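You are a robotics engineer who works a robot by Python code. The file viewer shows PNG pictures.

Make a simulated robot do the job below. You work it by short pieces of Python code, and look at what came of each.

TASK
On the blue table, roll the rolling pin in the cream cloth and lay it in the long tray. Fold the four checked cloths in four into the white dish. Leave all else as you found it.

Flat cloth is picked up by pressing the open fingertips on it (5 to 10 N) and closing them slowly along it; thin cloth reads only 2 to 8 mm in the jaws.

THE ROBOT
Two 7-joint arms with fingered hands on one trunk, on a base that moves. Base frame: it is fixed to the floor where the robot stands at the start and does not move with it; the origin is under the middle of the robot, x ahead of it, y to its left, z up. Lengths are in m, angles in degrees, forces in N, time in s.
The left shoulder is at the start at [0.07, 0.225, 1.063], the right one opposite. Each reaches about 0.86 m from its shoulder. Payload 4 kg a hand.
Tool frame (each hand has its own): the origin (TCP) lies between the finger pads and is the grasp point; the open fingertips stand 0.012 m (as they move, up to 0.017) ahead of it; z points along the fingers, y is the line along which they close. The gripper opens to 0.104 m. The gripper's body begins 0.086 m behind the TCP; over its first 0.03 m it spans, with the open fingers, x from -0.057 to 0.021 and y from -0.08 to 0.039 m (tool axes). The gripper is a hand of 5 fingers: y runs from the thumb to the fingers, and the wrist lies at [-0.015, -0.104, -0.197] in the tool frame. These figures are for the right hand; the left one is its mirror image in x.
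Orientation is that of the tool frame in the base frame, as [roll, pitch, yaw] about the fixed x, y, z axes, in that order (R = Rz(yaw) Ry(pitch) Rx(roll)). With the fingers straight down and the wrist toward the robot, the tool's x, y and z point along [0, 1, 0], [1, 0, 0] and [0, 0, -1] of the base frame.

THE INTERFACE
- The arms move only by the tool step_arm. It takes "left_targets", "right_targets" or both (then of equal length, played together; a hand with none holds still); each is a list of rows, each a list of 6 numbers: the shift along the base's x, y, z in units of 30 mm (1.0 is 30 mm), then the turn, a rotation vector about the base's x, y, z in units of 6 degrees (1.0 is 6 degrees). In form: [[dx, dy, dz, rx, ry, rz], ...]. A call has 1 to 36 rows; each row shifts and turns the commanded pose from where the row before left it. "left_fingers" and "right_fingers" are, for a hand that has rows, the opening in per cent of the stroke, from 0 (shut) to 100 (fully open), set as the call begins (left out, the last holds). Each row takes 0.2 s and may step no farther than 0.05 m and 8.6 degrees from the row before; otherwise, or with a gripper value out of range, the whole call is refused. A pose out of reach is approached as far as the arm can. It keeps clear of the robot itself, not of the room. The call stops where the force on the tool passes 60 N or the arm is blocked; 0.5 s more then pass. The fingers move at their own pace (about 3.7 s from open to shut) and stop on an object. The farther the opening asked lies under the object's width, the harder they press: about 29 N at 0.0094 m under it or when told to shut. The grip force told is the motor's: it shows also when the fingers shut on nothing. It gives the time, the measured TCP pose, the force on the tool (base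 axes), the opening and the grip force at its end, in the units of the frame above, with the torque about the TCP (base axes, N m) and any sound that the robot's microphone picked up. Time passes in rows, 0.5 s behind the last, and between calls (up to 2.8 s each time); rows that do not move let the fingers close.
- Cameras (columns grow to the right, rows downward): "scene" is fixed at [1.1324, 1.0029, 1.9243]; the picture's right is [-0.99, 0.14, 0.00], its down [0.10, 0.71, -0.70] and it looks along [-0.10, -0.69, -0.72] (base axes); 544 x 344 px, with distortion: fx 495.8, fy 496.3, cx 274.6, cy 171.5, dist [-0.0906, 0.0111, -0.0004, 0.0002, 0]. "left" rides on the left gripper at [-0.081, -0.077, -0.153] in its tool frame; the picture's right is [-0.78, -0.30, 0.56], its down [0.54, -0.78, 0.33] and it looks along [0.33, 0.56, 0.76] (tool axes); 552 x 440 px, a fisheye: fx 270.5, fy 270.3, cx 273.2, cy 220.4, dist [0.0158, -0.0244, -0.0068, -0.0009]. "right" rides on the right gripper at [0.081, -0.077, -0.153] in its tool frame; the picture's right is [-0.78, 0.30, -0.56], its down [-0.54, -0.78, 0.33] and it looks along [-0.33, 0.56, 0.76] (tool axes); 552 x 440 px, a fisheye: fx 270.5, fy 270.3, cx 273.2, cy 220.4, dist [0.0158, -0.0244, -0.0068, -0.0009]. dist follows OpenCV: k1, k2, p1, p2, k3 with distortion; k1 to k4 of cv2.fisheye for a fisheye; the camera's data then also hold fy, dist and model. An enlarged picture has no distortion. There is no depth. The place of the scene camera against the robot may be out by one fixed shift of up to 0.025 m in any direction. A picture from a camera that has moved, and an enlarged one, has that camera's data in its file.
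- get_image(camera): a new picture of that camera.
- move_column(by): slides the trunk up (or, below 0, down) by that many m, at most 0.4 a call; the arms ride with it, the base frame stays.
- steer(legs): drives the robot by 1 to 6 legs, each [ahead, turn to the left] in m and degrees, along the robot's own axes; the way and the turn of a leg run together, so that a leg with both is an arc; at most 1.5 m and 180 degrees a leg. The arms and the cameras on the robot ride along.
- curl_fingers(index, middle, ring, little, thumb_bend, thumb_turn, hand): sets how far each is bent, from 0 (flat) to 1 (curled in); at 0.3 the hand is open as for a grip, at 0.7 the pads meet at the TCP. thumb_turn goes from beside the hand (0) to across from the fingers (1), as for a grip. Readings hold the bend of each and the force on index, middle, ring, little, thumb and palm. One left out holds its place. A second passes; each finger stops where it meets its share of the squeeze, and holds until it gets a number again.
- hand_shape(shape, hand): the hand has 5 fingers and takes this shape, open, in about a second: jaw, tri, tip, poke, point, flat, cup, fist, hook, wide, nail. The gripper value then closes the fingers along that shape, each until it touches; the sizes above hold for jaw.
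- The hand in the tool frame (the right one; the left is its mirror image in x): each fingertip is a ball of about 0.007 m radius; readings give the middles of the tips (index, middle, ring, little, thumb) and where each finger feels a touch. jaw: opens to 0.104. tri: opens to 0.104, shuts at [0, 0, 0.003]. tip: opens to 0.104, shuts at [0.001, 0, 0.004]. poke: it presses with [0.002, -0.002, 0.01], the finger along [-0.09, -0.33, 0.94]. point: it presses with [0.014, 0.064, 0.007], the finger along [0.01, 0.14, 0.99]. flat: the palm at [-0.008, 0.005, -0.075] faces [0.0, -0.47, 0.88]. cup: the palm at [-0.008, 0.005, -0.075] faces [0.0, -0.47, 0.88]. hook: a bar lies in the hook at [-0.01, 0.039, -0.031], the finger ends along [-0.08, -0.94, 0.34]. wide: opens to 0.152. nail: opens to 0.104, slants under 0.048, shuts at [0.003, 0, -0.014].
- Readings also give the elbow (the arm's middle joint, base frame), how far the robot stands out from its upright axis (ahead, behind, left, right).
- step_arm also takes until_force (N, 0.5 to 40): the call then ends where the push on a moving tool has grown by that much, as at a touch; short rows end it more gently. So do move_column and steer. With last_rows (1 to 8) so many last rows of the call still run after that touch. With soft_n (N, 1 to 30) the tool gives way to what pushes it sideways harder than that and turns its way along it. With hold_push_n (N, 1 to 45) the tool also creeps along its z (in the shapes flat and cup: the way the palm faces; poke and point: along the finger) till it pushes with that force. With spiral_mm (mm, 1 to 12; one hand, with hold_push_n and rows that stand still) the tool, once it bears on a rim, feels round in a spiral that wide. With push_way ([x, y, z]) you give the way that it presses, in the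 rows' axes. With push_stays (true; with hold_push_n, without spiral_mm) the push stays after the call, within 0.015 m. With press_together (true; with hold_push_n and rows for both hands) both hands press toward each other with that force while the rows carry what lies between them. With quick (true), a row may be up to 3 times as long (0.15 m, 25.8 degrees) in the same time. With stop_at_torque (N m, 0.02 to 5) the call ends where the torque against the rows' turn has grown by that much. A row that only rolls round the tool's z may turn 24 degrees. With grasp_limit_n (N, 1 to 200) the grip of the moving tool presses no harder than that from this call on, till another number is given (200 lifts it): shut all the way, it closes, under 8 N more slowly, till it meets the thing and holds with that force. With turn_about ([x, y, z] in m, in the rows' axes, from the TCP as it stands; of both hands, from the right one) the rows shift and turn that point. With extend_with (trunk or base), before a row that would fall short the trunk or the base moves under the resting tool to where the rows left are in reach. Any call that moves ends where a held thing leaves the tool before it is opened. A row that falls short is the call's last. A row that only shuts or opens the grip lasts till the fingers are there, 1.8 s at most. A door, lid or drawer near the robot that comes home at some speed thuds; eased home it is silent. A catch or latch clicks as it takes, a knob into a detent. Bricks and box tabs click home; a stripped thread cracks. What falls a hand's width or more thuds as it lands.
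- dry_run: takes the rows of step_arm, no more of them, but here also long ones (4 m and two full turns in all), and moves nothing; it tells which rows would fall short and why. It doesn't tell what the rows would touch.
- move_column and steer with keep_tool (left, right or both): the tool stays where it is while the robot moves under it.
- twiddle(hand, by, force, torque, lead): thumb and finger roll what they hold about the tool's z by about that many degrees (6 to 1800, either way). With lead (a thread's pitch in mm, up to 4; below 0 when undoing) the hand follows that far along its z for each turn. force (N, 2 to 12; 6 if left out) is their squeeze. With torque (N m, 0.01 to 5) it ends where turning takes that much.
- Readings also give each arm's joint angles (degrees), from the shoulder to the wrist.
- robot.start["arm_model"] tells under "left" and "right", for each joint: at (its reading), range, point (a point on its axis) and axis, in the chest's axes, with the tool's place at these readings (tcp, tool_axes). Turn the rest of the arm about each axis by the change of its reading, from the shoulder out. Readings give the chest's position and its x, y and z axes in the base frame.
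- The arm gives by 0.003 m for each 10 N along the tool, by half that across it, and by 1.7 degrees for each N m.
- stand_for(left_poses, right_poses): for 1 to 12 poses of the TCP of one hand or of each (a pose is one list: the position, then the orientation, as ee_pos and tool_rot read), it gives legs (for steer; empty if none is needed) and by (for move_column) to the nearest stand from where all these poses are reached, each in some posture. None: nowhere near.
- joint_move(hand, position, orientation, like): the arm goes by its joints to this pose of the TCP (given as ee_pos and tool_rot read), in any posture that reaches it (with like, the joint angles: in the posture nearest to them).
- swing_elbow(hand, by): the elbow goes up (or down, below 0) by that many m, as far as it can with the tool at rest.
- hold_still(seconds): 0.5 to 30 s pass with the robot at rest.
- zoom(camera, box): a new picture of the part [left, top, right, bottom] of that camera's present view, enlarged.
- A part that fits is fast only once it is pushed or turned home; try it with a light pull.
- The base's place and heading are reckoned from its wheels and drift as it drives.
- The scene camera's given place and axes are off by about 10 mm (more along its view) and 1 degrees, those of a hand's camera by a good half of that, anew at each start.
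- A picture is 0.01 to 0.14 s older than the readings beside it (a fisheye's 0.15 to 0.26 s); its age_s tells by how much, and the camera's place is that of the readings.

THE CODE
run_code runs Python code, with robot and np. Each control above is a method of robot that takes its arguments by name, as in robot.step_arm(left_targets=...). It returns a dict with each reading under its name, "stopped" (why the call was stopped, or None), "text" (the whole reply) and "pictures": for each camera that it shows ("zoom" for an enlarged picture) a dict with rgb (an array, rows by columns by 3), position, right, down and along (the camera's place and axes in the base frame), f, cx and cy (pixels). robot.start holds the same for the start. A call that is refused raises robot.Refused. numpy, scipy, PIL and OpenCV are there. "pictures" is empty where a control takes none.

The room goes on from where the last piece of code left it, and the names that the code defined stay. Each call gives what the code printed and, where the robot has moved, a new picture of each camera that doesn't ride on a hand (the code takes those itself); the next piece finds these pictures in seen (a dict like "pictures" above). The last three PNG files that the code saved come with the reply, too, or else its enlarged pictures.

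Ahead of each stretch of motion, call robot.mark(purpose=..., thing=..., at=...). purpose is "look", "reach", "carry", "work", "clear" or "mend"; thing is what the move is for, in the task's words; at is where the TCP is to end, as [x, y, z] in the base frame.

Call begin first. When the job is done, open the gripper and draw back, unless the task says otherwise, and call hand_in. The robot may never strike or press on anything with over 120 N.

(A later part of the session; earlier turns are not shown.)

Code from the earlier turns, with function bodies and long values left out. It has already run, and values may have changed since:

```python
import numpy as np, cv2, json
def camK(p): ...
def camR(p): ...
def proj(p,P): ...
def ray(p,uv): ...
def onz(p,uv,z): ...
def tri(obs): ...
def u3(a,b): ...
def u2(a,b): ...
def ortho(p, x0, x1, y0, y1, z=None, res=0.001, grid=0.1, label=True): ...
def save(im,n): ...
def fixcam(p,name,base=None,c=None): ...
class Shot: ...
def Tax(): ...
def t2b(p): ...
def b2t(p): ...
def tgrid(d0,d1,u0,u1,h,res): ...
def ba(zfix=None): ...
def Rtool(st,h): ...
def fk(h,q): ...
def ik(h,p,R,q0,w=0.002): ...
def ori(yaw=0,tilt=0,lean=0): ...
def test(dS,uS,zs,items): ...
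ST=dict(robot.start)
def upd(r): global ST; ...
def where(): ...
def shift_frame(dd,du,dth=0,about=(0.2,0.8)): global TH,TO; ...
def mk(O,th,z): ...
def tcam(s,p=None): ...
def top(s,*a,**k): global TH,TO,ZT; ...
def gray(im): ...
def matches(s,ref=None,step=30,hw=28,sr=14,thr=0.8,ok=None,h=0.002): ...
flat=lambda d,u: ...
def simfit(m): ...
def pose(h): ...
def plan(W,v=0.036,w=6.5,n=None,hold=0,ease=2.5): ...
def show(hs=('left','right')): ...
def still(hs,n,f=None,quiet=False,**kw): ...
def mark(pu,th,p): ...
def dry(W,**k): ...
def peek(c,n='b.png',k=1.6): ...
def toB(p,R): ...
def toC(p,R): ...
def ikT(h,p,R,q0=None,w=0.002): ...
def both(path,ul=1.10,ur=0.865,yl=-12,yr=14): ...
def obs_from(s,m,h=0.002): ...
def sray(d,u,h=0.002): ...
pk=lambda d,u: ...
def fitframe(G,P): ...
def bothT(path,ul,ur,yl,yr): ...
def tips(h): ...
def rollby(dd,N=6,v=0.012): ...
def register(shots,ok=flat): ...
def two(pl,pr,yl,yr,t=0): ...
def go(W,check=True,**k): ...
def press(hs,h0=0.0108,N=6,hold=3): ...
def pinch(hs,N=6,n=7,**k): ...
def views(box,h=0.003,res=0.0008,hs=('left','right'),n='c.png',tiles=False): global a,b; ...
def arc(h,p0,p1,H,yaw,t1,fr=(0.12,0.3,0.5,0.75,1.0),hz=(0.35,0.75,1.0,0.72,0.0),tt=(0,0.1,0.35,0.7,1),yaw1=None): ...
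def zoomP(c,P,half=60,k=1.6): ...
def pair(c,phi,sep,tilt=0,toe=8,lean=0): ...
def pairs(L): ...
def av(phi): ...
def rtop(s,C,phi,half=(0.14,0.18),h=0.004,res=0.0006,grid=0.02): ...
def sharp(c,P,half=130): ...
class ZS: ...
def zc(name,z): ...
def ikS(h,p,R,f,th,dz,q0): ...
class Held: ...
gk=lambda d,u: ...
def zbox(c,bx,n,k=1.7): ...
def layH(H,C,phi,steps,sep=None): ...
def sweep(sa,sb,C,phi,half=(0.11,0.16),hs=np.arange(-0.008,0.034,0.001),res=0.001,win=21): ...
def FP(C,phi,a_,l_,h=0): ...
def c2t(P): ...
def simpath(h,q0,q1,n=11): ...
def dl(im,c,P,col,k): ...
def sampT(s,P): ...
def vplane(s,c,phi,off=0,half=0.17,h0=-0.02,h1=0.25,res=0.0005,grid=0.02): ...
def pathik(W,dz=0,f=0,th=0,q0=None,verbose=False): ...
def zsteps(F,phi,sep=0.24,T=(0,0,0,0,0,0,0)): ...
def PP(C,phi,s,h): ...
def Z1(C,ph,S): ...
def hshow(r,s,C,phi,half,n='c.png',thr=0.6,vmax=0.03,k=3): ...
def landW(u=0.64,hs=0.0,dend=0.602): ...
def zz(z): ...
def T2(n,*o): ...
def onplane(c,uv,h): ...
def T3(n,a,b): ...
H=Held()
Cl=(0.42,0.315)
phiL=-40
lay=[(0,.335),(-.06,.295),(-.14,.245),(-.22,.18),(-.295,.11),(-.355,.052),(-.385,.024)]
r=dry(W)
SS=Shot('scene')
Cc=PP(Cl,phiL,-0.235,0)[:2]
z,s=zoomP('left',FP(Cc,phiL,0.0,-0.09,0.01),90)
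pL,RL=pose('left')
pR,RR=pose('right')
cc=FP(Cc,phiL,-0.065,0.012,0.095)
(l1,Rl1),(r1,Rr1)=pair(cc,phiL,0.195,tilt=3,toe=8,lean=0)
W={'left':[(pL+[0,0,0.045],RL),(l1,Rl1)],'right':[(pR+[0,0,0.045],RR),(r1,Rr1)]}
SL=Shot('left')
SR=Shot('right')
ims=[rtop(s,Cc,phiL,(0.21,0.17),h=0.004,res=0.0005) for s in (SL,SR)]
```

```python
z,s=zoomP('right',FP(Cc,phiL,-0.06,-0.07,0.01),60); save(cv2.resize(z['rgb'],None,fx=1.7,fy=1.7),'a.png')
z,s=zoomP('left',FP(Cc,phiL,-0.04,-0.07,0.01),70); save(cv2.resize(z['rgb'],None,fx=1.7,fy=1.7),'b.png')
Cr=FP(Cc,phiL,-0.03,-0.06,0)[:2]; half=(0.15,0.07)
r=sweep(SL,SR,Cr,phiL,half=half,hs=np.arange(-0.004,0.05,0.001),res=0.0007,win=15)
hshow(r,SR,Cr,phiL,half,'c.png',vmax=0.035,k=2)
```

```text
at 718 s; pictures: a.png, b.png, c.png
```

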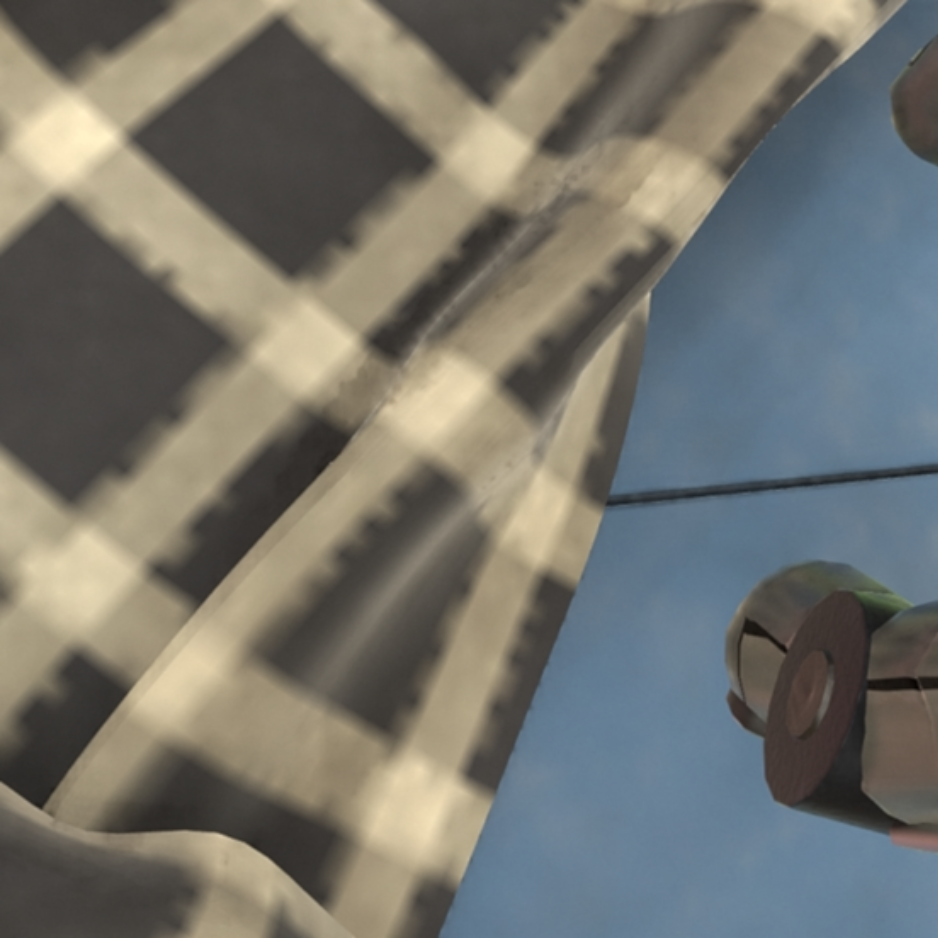

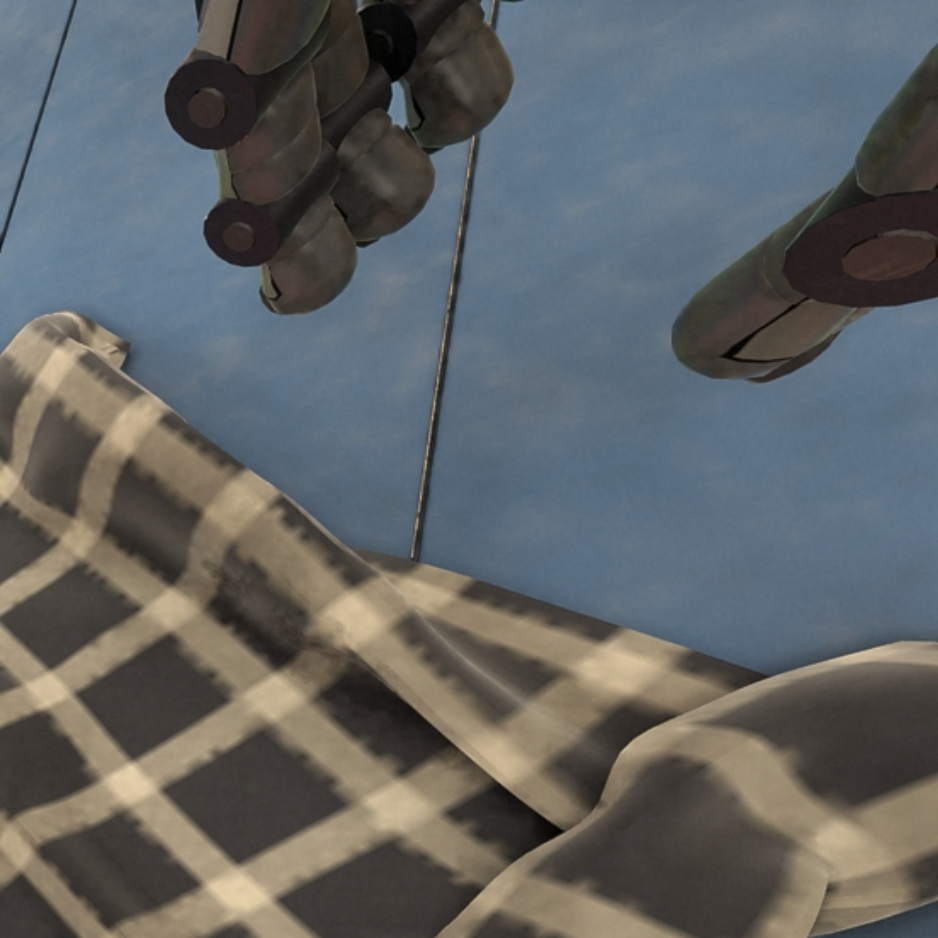

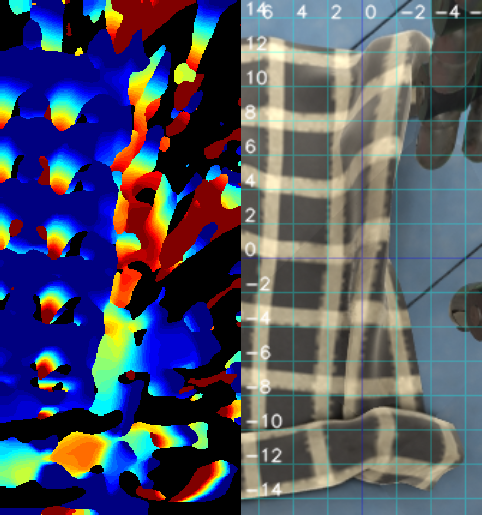

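```python
pl=FP(Cc,phiL,-0.056,0.104,0.015); Rl=ori(phiL-6,1.6,0)
pr=FP(Cc,phiL,-0.086,-0.083,0.015); Rr=ori(phiL+12,1.4,-2)
mark('reach','black checked cloth',pl)
W={'left':[(pl+[0,0,0.025],Rl),(pl,Rl)],'right':[(FP(Cc,phiL,-0.084,-0.088,0.04),Rr),(pr,Rr)]}
go(W,f={'left':43,'right':20},n=8,quiet=True)
press(['left','right'],0.0112,5)
print(tips('left')); print(tips('right'))
z,s=zoomP('right',FP(Cc,phiL,-0.07,-0.07,0.01),90); save(cv2.resize(z['rgb'],None,fx=1.5,fy=1.5),'a.png')
z,s=zoomP('left',FP(Cc,phiL,-0.056,0.10,0.01),90); save(cv2.resize(z['rgb'],None,fx=1.5,fy=1.5),'b.png')
```

```text
["left joints allow a turn about the tool's z of: [300.0, -150.0]", "right joints allow a turn about the tool's z of: [40.0, -120.0]"]
["left joints allow a turn about the tool's z of: [300.0, -140.0]", "right joints allow a turn about the tool's z of: [30.0, -120.0]"]
left p [0.2635 0.5817 0.0123] yaw/tilt/lean [-46.1   1.6   0.4] w 0.0439 gf 0.0 F [0.1 1.4 5.5] ff [0.1, 0.0, 0.0, 0.1, 0.1, 0.0] q [ 26  44 -79  87  12 -22  41]
right p [0.1203 0.4585 0.0107] yaw/tilt/lean [-28.3   1.1  -1.8] w 0.0213 gf 0.0 F [-1.7 -1.   5.1] ff [0.0, 0.1, 0.0, 0.0, 0.0, 0.0] q [ 16   6 -88  82 -20 -89 107]
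t 721.6 chest z 1.4146
[[0.2789 0.5568 0.0086]
 [0.2923 0.5683 0.0094]
 [0.3035 0.5804 0.0143]
 [0.316  0.588  0.025 ]
 [0.2421 0.6032 0.0084]]
[[0.1384 0.4559 0.007 ]
 [0.131  0.4393 0.0074]
 [0.1223 0.4256 0.012 ]
 [0.1177 0.4121 0.0248]
 [0.1044 0.4676 0.0077]]
at 722 s; pictures: scene, a.png, b.png
```

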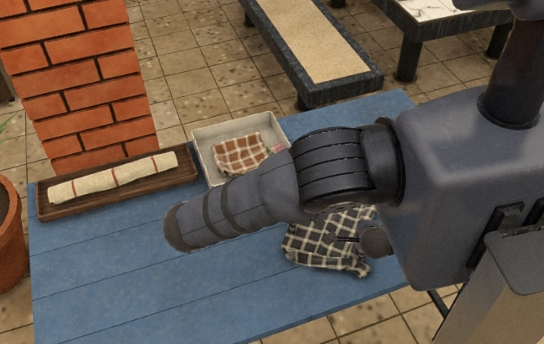

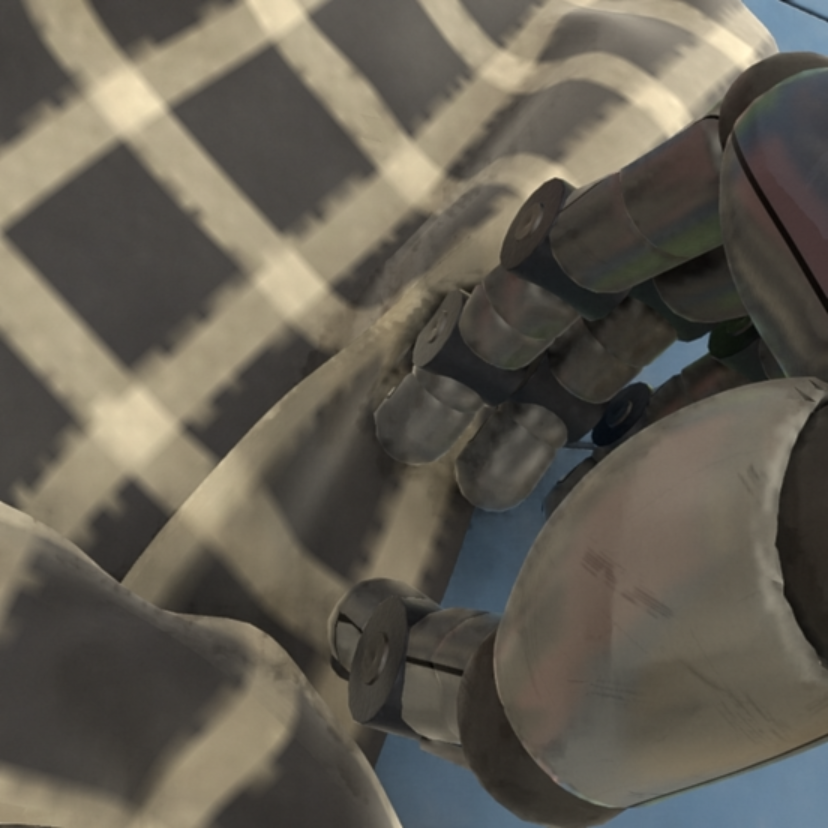

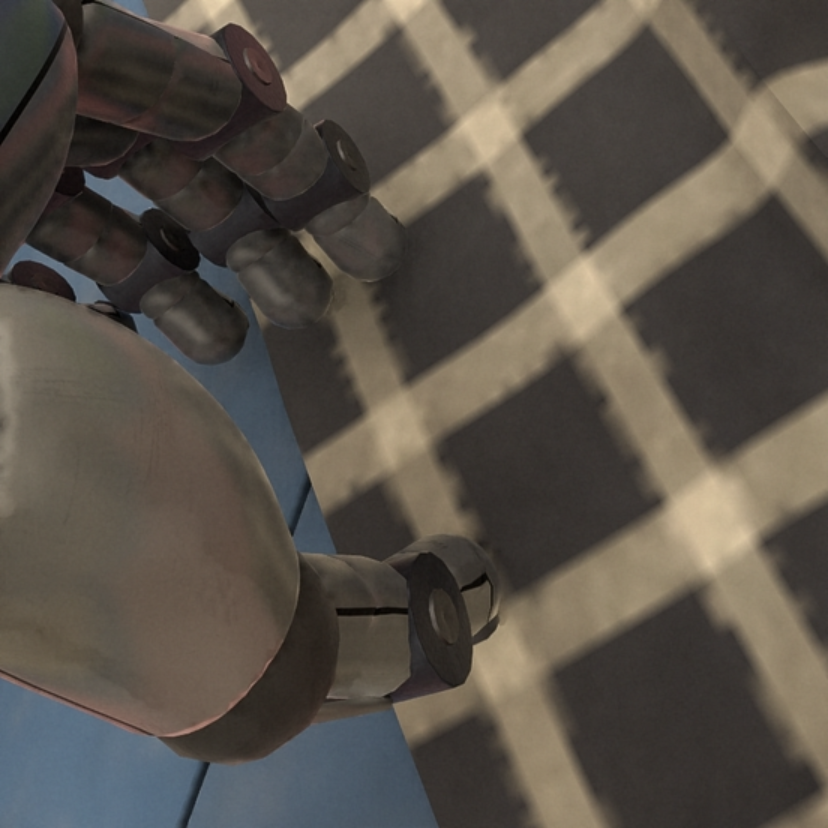

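```python
mark('work','black checked cloth',FP(Cc,phiL,-0.086,-0.125,0.011))
dv=Tax()@(-av(phiL+90)*0.042)/0.03
wts=np.array([0.5,1,1.2,1.2,1.2,1.2,1,0.5,0,0]); wts=wts/wts.sum()
r=upd(robot.step_arm(left_targets=[[0]*6]*10,right_targets=[[*(dv*w),0,0,0] for w in wts],left_fingers=0,hold_push_n=6)); print(r['stopped']); show()
print(np.array(ST['left_fingertips'])[[0,1,2,4]].round(4).tolist())
SL=Shot('left'); SR=Shot('right')
ims=[rtop(s,Cc,phiL,(0.21,0.17),h=0.004,res=0.0005) for s in (SL,SR)]
save(np.hstack(ims),'a.png')
z,s=zoomP('right',FP(Cc,phiL,-0.05,-0.09,0.01),110); save(cv2.resize(z['rgb'],None,fx=1.5,fy=1.5),'b.png')
z,s=zoomP('left',FP(Cc,phiL,-0.03,-0.1,0.01),80); save(cv2.resize(z['rgb'],None,fx=1.5,fy=1.5),'c.png')
```

```text
None
left p [0.2634 0.5806 0.0125] yaw/tilt/lean [-46.2   1.9   0.4] w 0.0 gf 29.0 F [-0.4 -0.1  5.2] ff [0.0, 0.0, 0.0, 0.0, 0.0, 0.0] q [ 26  44 -78  87  12 -21  42]
right p [0.0938 0.4262 0.0094] yaw/tilt/lean [-28.4   1.4  -1.6] w 0.0161 gf 0.3 F [ 0.9 -0.1  7.3] ff [0.0, 0.0, 0.1, 0.0, 0.1, 0.0] q [ 13  13 -88  88 -22 -89 108]
t 724.1 chest z 1.4147
[[-0.006, -0.0016, 0.0024], [0.0137, 0.0033, 0.0038], [0.0285, 0.0001, -0.0003], [0.0025, 0.0014, 0.0012]]
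at 724 s; pictures: scene, a.png, b.png, c.png
```

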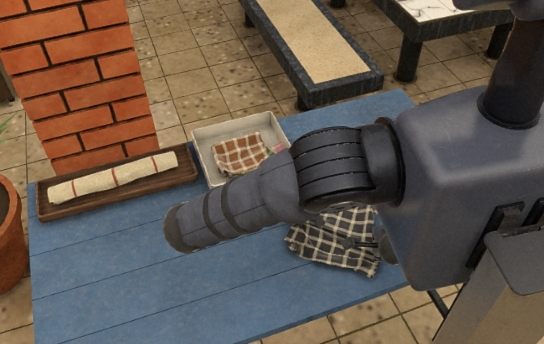

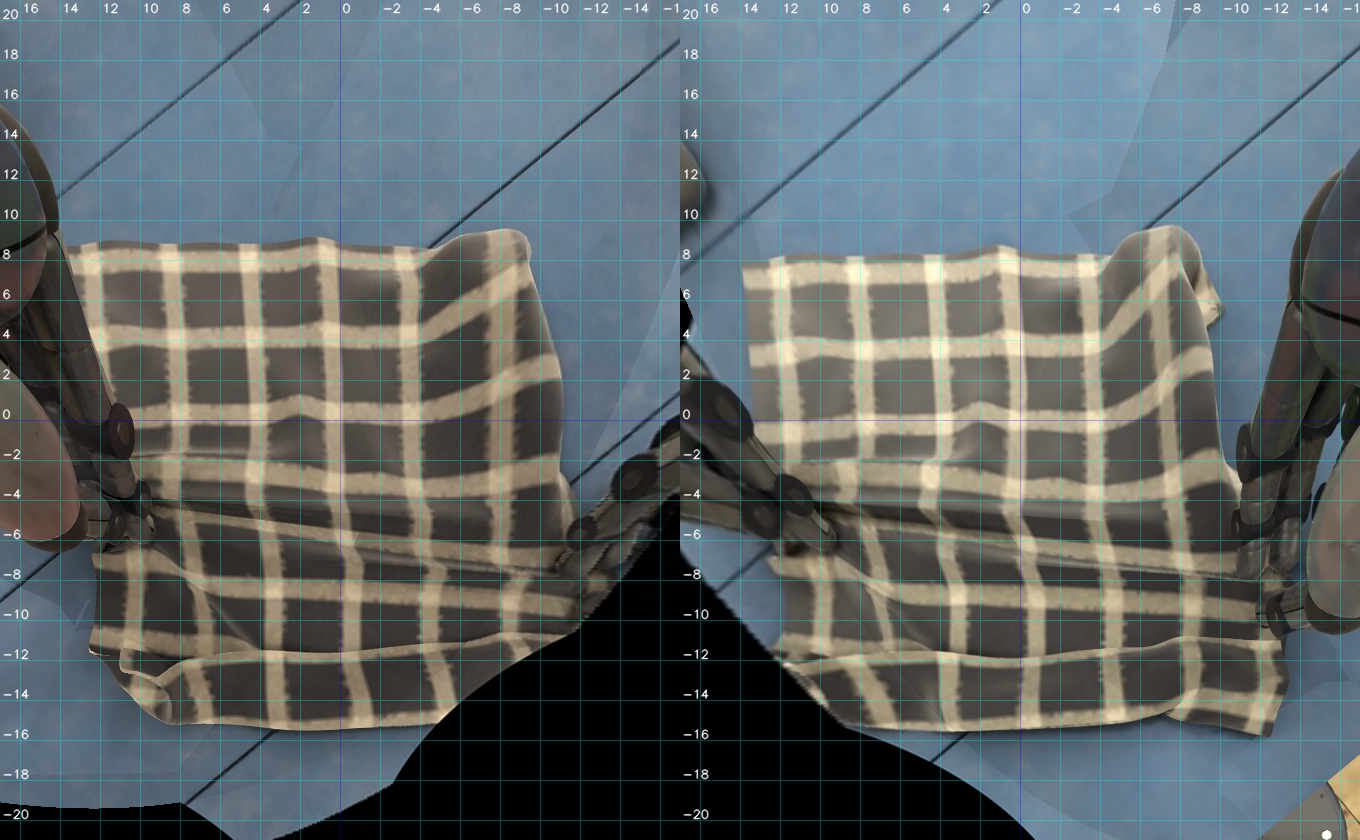

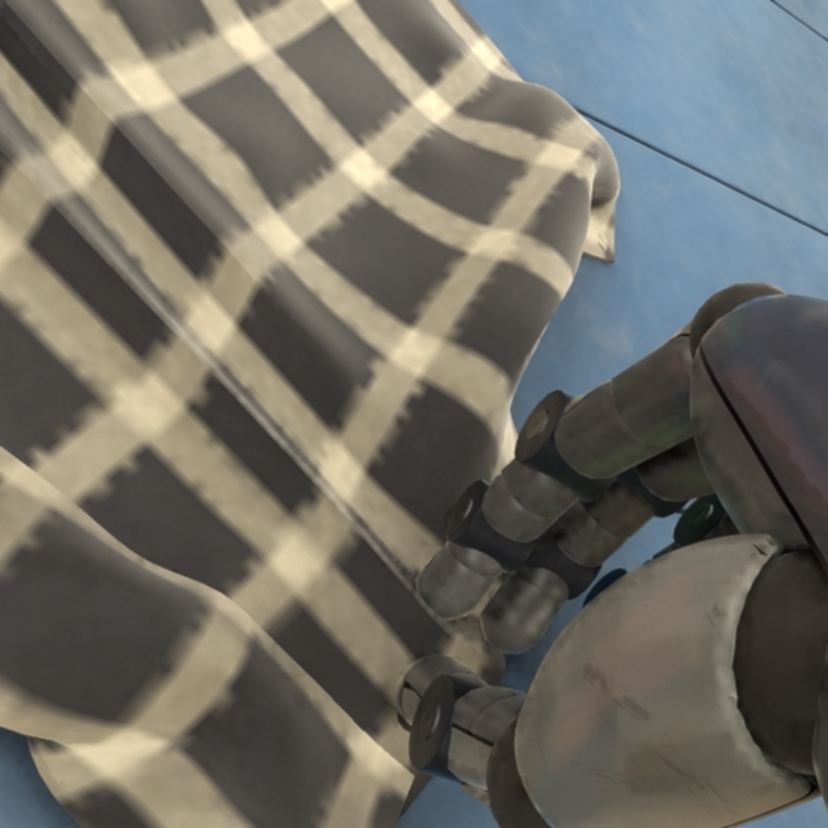

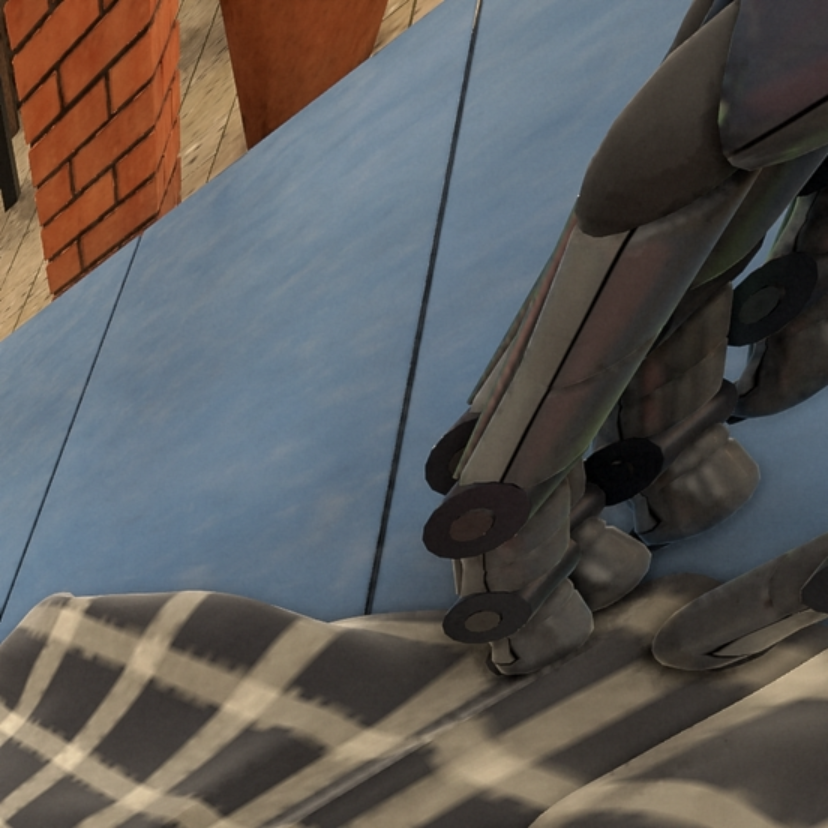

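```python
z,s=zoomP('left',pose('left')[0],70); save(cv2.resize(z['rgb'],None,fx=1.5,fy=1.5),'a.png')
z,s=zoomP('right',pose('left')[0],45); save(cv2.resize(z['rgb'],None,fx=1.5,fy=1.5),'b.png')
```

```text
at 724 s; pictures: a.png, b.png
```

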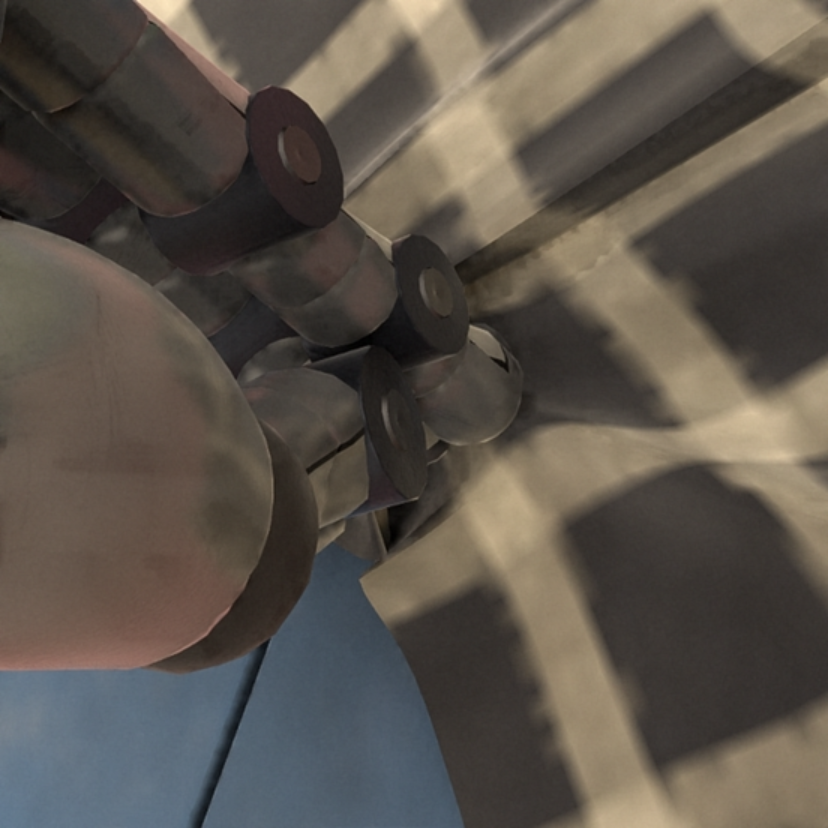

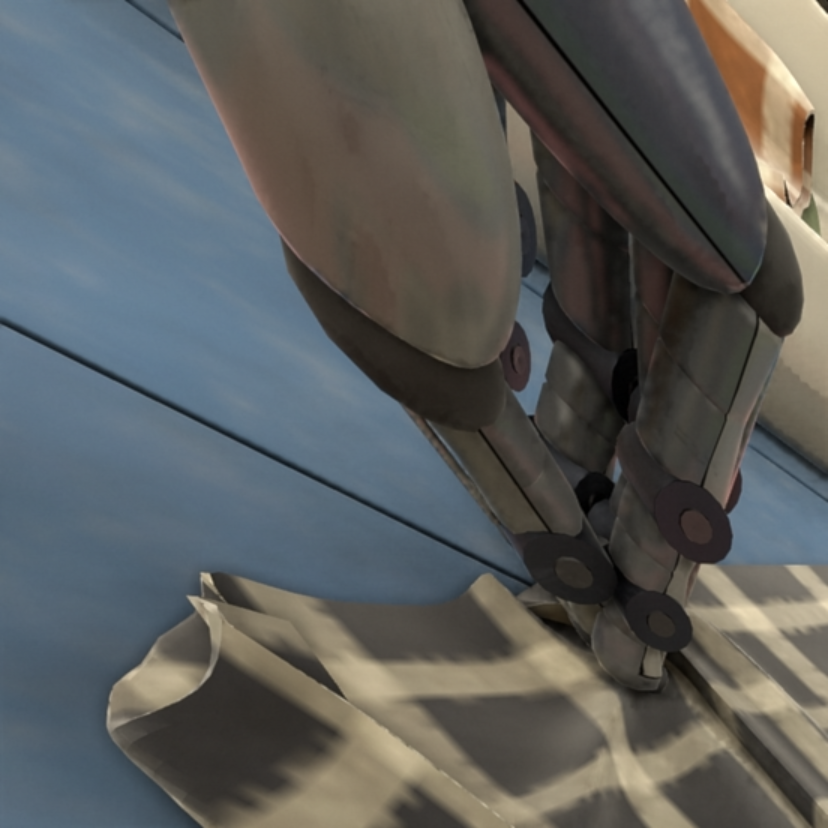

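```python
pL,RL=pose('left'); pR,RR=pose('right')
pr=FP(Cc,phiL,-0.067,-0.107,0.016); Rr=ori(phiL+8,1.4,-1)
mark('mend','black checked cloth',pr)
W={'left':[(pL,RL),(pL,RL),(pL+[0,0,0.004],RL)],'right':[(pR+[0,0,0.018],RR),(pr+[0,0,0.014],Rr),(pr,Rr)]}
go(W,f={'left':44,'right':42},n=8,check=False)
SL=Shot('left'); SR=Shot('right')
ims=[rtop(s,Cc,phiL,(0.21,0.17),h=0.004,res=0.0005) for s in (SL,SR)]
save(np.hstack(ims),'a.png')
z,s=zoomP('right',FP(Cc,phiL,-0.06,-0.10,0.01),90); save(cv2.resize(z['rgb'],None,fx=1.5,fy=1.5),'b.png')
z,s=zoomP('left',FP(Cc,phiL,-0.056,0.10,0.01),90); save(cv2.resize(z['rgb'],None,fx=1.5,fy=1.5),'c.png')
```

```text
["left joints allow a turn about the tool's z of: [300.0, -150.0]", "right joints allow a turn about the tool's z of: [50.0, -130.0]"]
left p [0.263  0.5823 0.0145] yaw/tilt/lean [-46.1   1.7   0.3] w 0.0403 gf 0.1 F [ 0.4 -1.3 -0.5] ff [0.0, 0.1, 0.0, 0.1, 0.0, 0.0] q [ 26  45 -78  88  12 -22  42]
right p [0.1194 0.4257 0.0132] yaw/tilt/lean [-31.8   1.6  -1.3] w 0.0431 gf 0.1 F [-1.1 -0.7 -0.5] ff [0.0, 0.0, 0.0, 0.0, 0.0, 0.1] q [ 14  11 -85  86 -22 -89 108]
t 727.1 chest z 1.4146
at 727 s; pictures: scene, a.png, b.png, c.png
```

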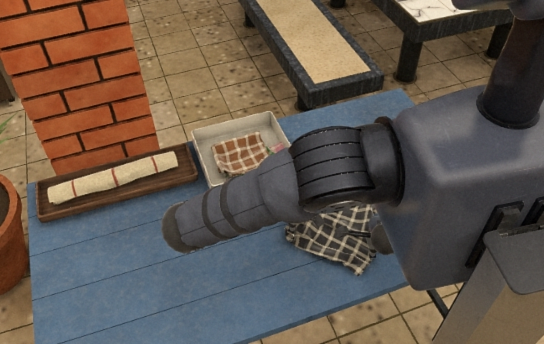

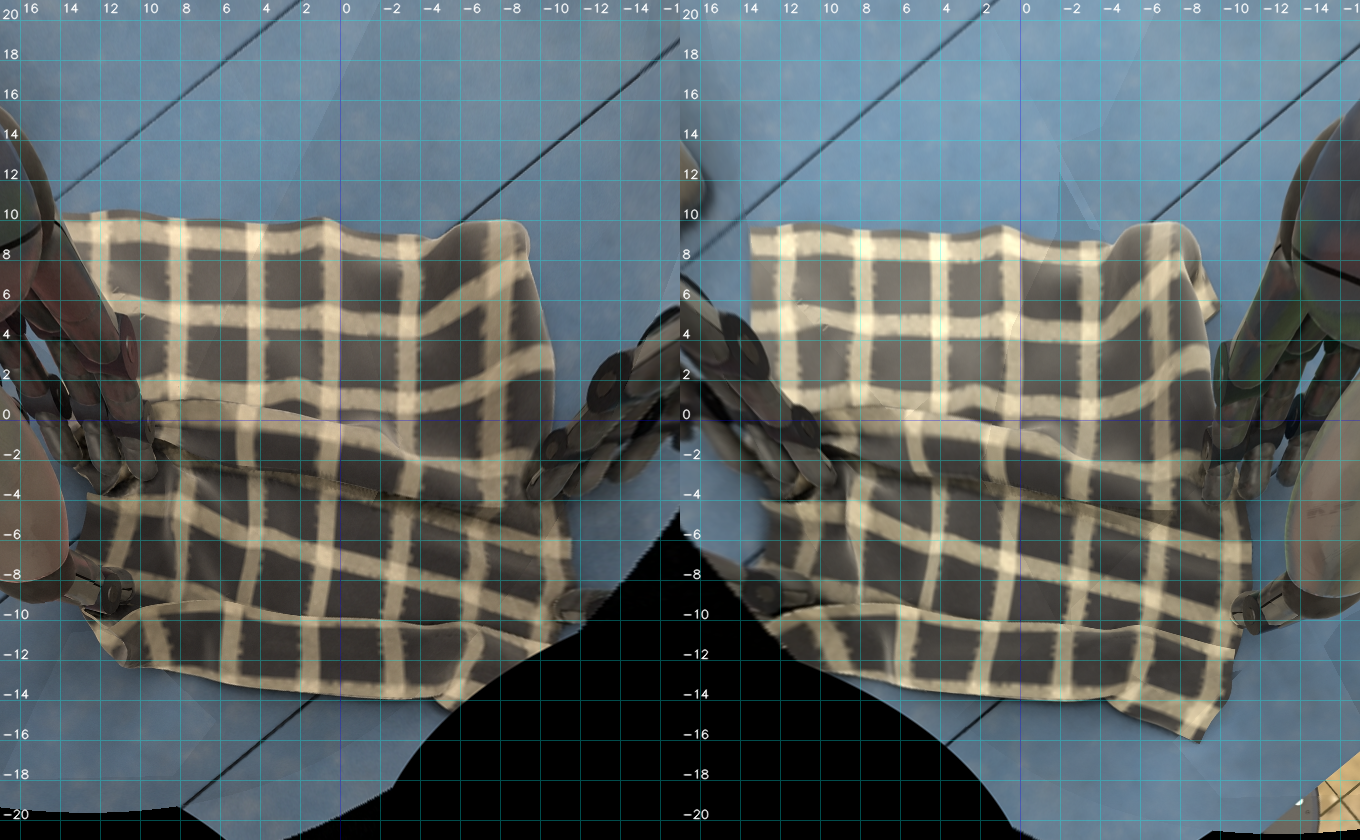

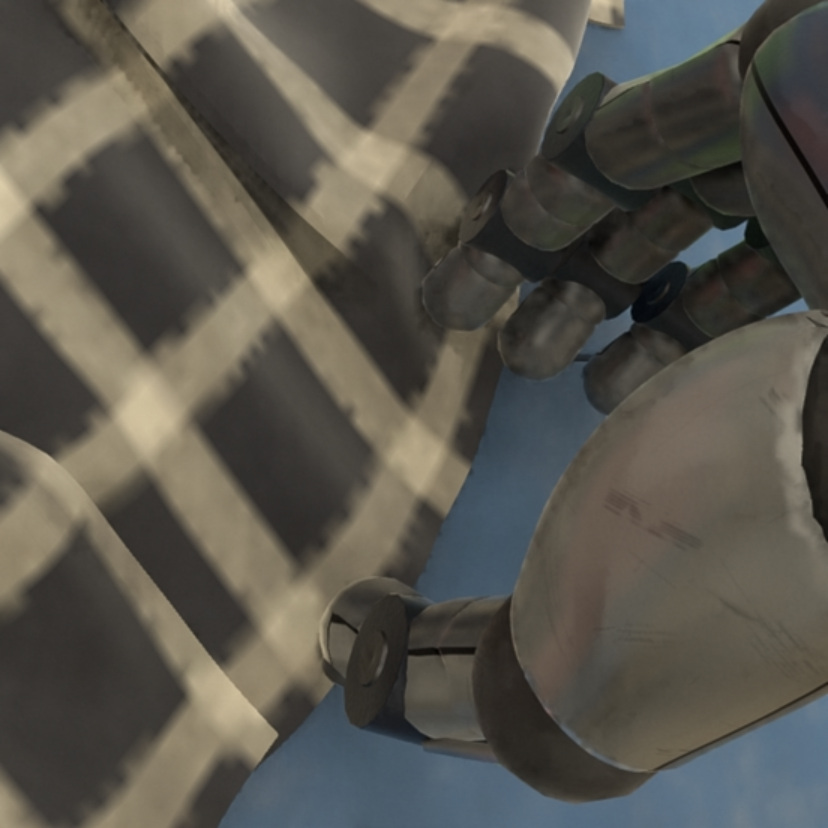

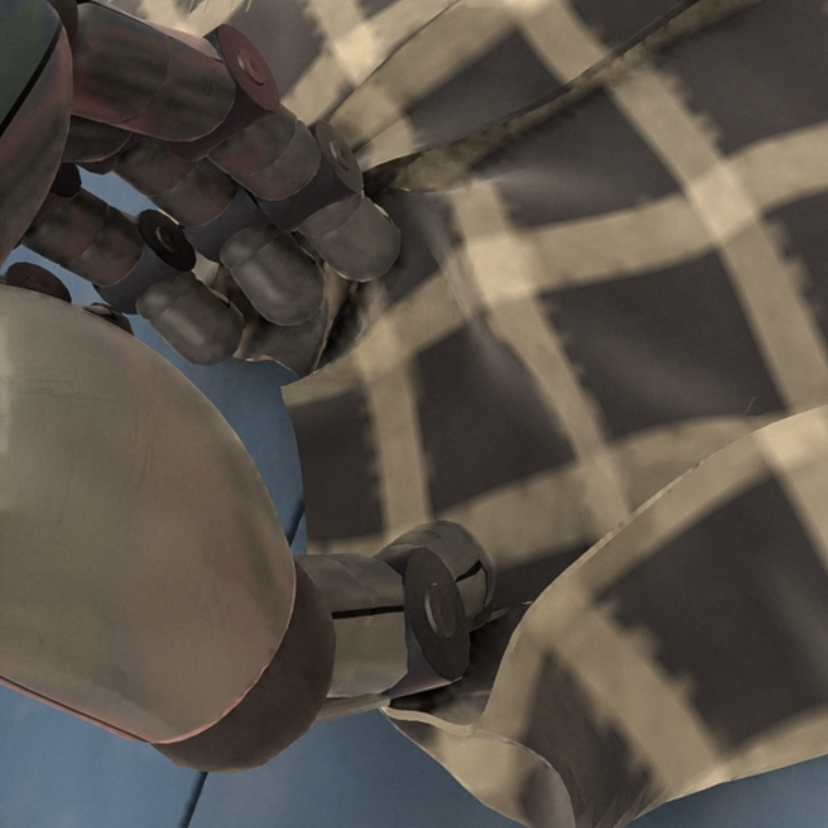

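```python
pL,RL=pose('left'); pR,RR=pose('right')
pl=FP(Cc,phiL,-0.066,0.106,0.0155); Rl=ori(phiL-4,1.2,0)
pr=FP(Cc,phiL,-0.063,-0.096,0.0155); Rr=ori(phiL+3,1.5,-1)
mark('mend','black checked cloth',pl)
W={'left':[(pL+[0,0,0.012],RL),(pl+[0,0,0.012],Rl),(pl,Rl)],'right':[(pR+[0,0,0.011],RR),(pr+[0,0,0.008],Rr),(pr,Rr)]}
go(W,f={'left':20,'right':37},n=7,check=False,quiet=True)
press(['left','right'],0.0112,5)
z,s=zoomP('right',FP(Cc,phiL,-0.06,-0.10,0.01),90); save(cv2.resize(z['rgb'],None,fx=1.4,fy=1.4),'b.png')
z,s=zoomP('left',FP(Cc,phiL,-0.05,0.10,0.01),90); save(cv2.resize(z['rgb'],None,fx=1.4,fy=1.4),'c.png')
```

```text
["left joints allow a turn about the tool's z of: [300.0, -150.0]", "right joints allow a turn about the tool's z of: [40.0, -230.0]"]
["left joints allow a turn about the tool's z of: [300.0, -150.0]", "right joints allow a turn about the tool's z of: [40.0, -230.0]"]
left p [0.2576 0.5897 0.0114] yaw/tilt/lean [-44.3   1.3   0.1] w 0.0224 gf 0.0 F [0.7 0.5 5.6] ff [0.0, 0.1, 0.1, 0.0, 2.5, 0.0] q [ 24  45 -76  88  10 -22  43]
right p [0.1294 0.4344 0.0104] yaw/tilt/lean [-36.8   0.9  -0.9] w 0.0388 gf 0.1 F [-0.7  0.   3.7] ff [0.0, 0.1, 0.0, 0.1, 0.1, 0.0] q [ 14   8 -83  82 -20 -90 110]
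t 730.4 chest z 1.4142
at 730 s; pictures: scene, b.png, c.png
```

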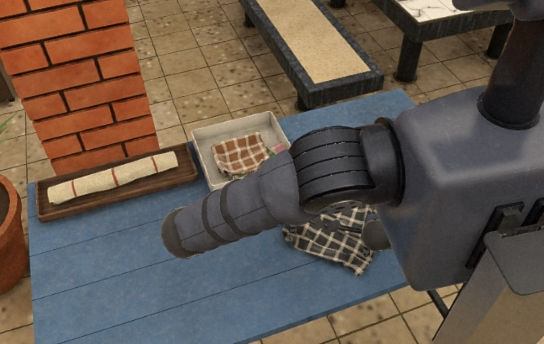

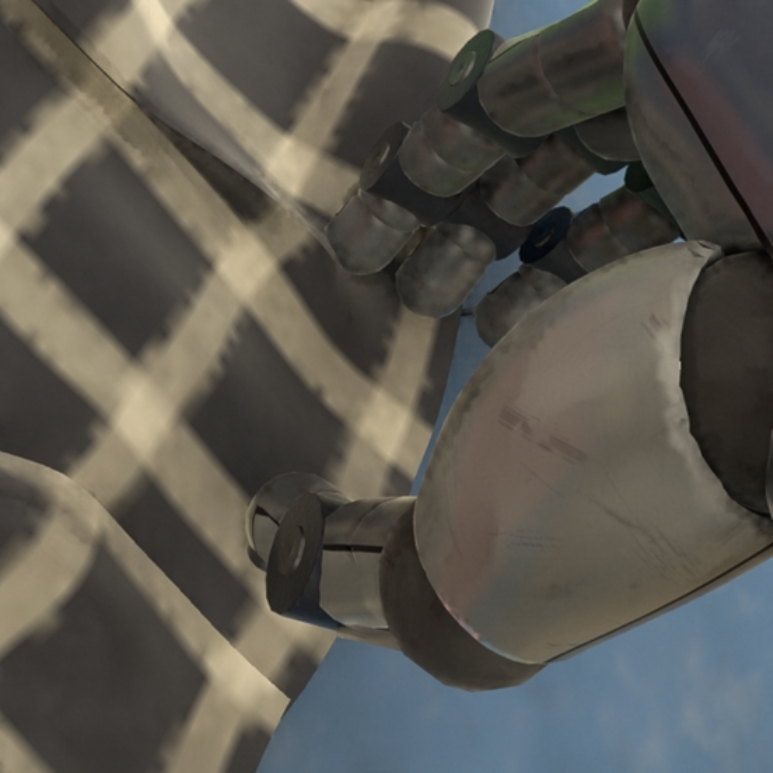

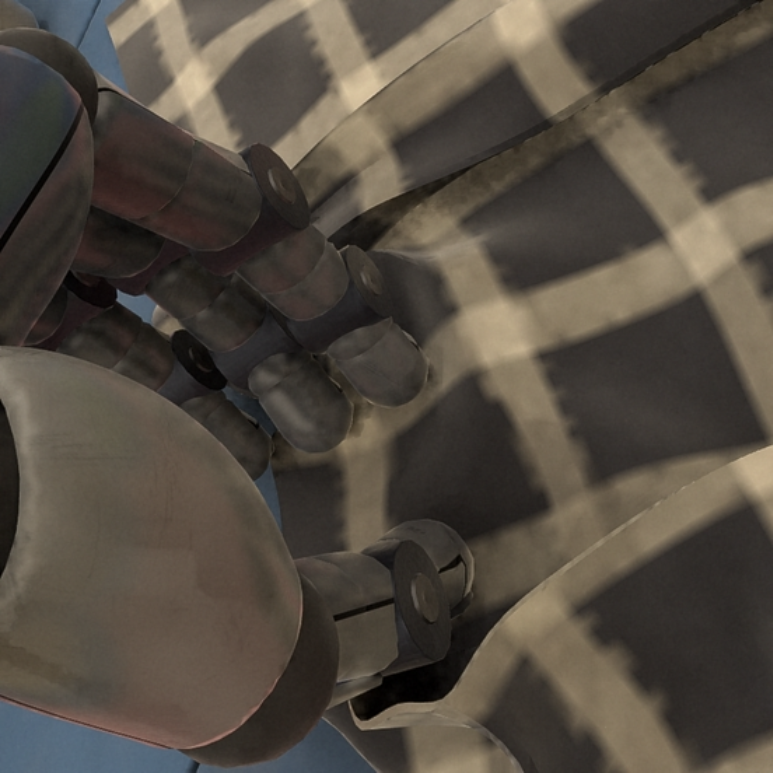

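```python
mark('work','black checked cloth',FP(Cc,phiL,-0.118,0.104,0.011))
dv=Tax()@(-av(phiL)*0.052-av(phiL+90)*0.002)/0.03
wts=np.array([0.6,1.1,1.3,1.3,1.3,1.1,0.6]); wts=wts/wts.sum()
r=upd(robot.step_arm(right_targets=[[0]*6]*7,left_targets=[[*(dv*w),0,0,0] for w in wts],hold_push_n=4)); print(r['stopped']); show()
SL=Shot('left'); SR=Shot('right')
ims=[rtop(s,Cc,phiL,(0.21,0.17),h=0.004,res=0.0005) for s in (SL,SR)]
save(np.hstack(ims),'a.png')
z,s=zoomP('right',FP(Cc,phiL,-0.05,0.10,0.01),70); save(cv2.resize(z['rgb'],None,fx=1.4,fy=1.4),'b.png')
```

```text
None
left p [0.2172 0.6203 0.0118] yaw/tilt/lean [-44.2   1.4   0.1] w 0.0205 gf 0.1 F [ 2.1 -2.5  5.1] ff [0.0, 0.0, 0.0, 0.1, 2.8, 0.1] q [ 15  50 -71  94   3 -21  46]
right p [0.1295 0.4338 0.0108] yaw/tilt/lean [-36.8   0.9  -0.9] w 0.0378 gf 0.1 F [-1.6 -1.1  3.8] ff [0.0, 0.0, 0.1, 0.0, 0.0, 0.0] q [ 14   8 -83  82 -20 -90 110]
t 732.3 chest z 1.4142
at 732 s; pictures: scene, a.png, b.png
```

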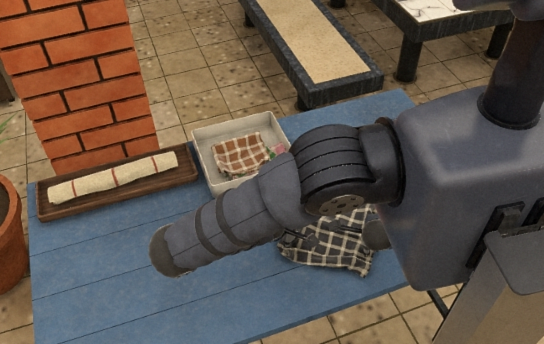

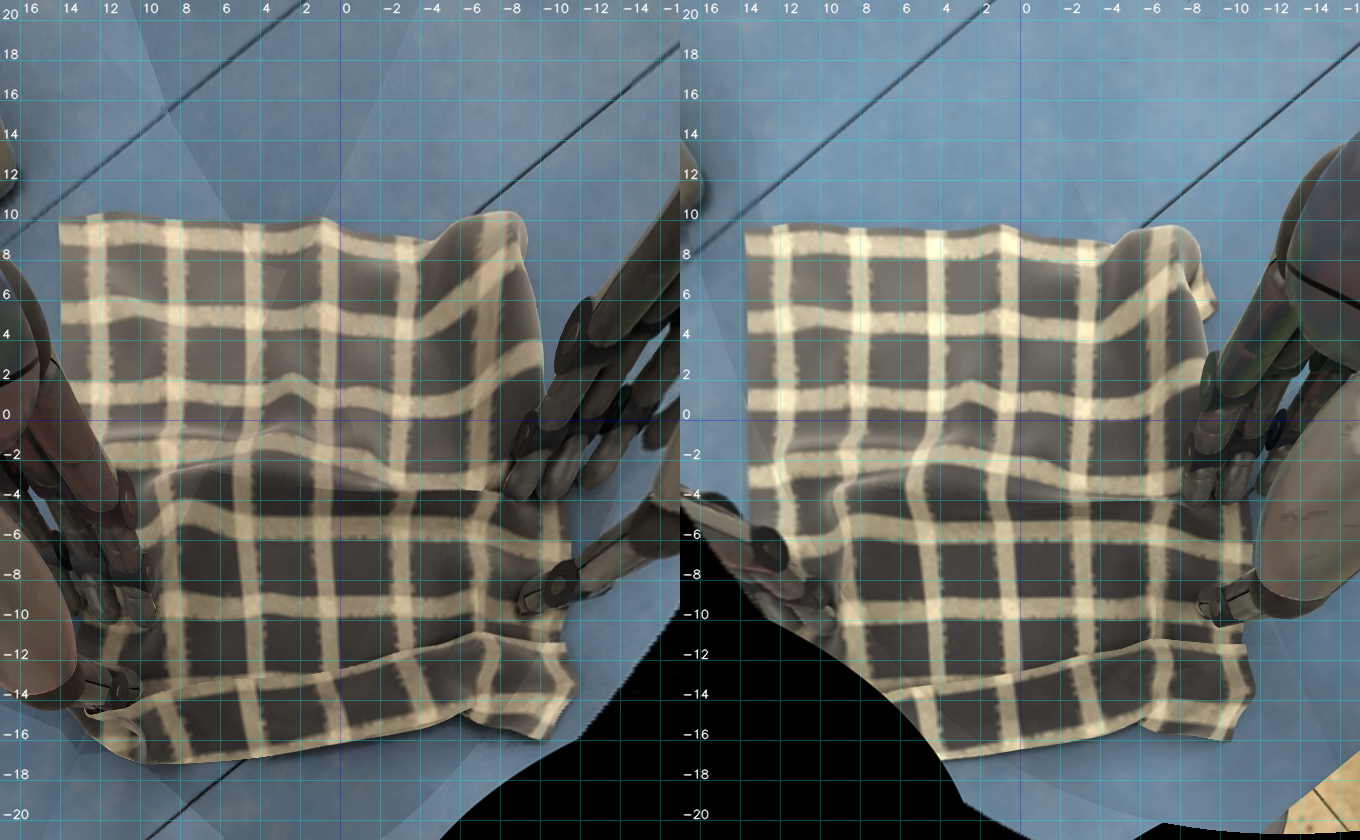

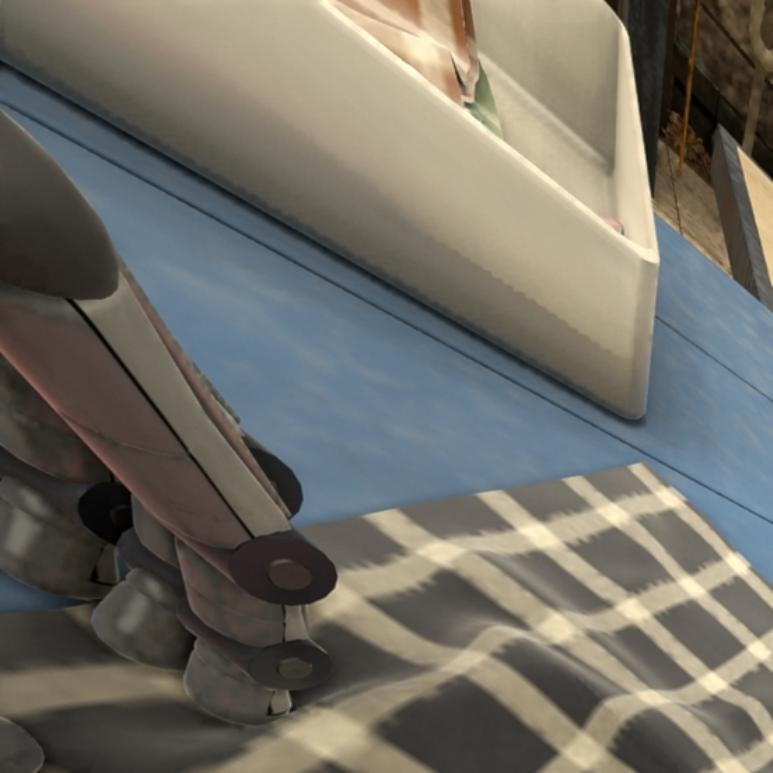

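```python
pL,RL=pose('left')
pl=FP(Cc,phiL,-0.060,0.114,0.017); Rl=ori(phiL-5,1.9,0)
mark('reach','black checked cloth',pl)
go({'left':[(pL+[0,0,0.022],RL)]},n=2,check=False,quiet=True)
go({'left':[(FP(Cc,phiL,-0.09,0.110,0.042),Rl),(pl+[0,0,0.016],Rl),(pl,Rl)]},f={'left':41},n=7,check=False)
print(tips('left'))
SL=Shot('left'); SR=Shot('right')
ims=[rtop(s,Cc,phiL,(0.21,0.17),h=0.004,res=0.0005) for s in (SL,SR)]
save(np.hstack(ims),'a.png')
z,s=zoomP('left',FP(Cc,phiL,-0.06,0.11,0.01),90); save(cv2.resize(z['rgb'],None,fx=1.4,fy=1.4),'c.png')
```

```text
["left joints allow a turn about the tool's z of: [290.0, -170.0]"]
["left joints allow a turn about the tool's z of: [300.0, -150.0]"]
left p [0.2677 0.5916 0.0166] yaw/tilt/lean [-44.8   1.6  -0.3] w 0.0416 gf 0.0 F [ 0.5 -0.6  1. ] ff [0.1, 0.0, 0.0, 0.0, 0.1, 0.0] q [ 25  46 -77  88  15 -21  39]
t 735.1 chest z 1.4142
[[0.2832 0.5678 0.0129]
 [0.2966 0.5791 0.0132]
 [0.3077 0.5914 0.0173]
 [0.3179 0.5998 0.0291]
 [0.2474 0.6118 0.013 ]]
at 735 s; pictures: scene, a.png, c.png
```

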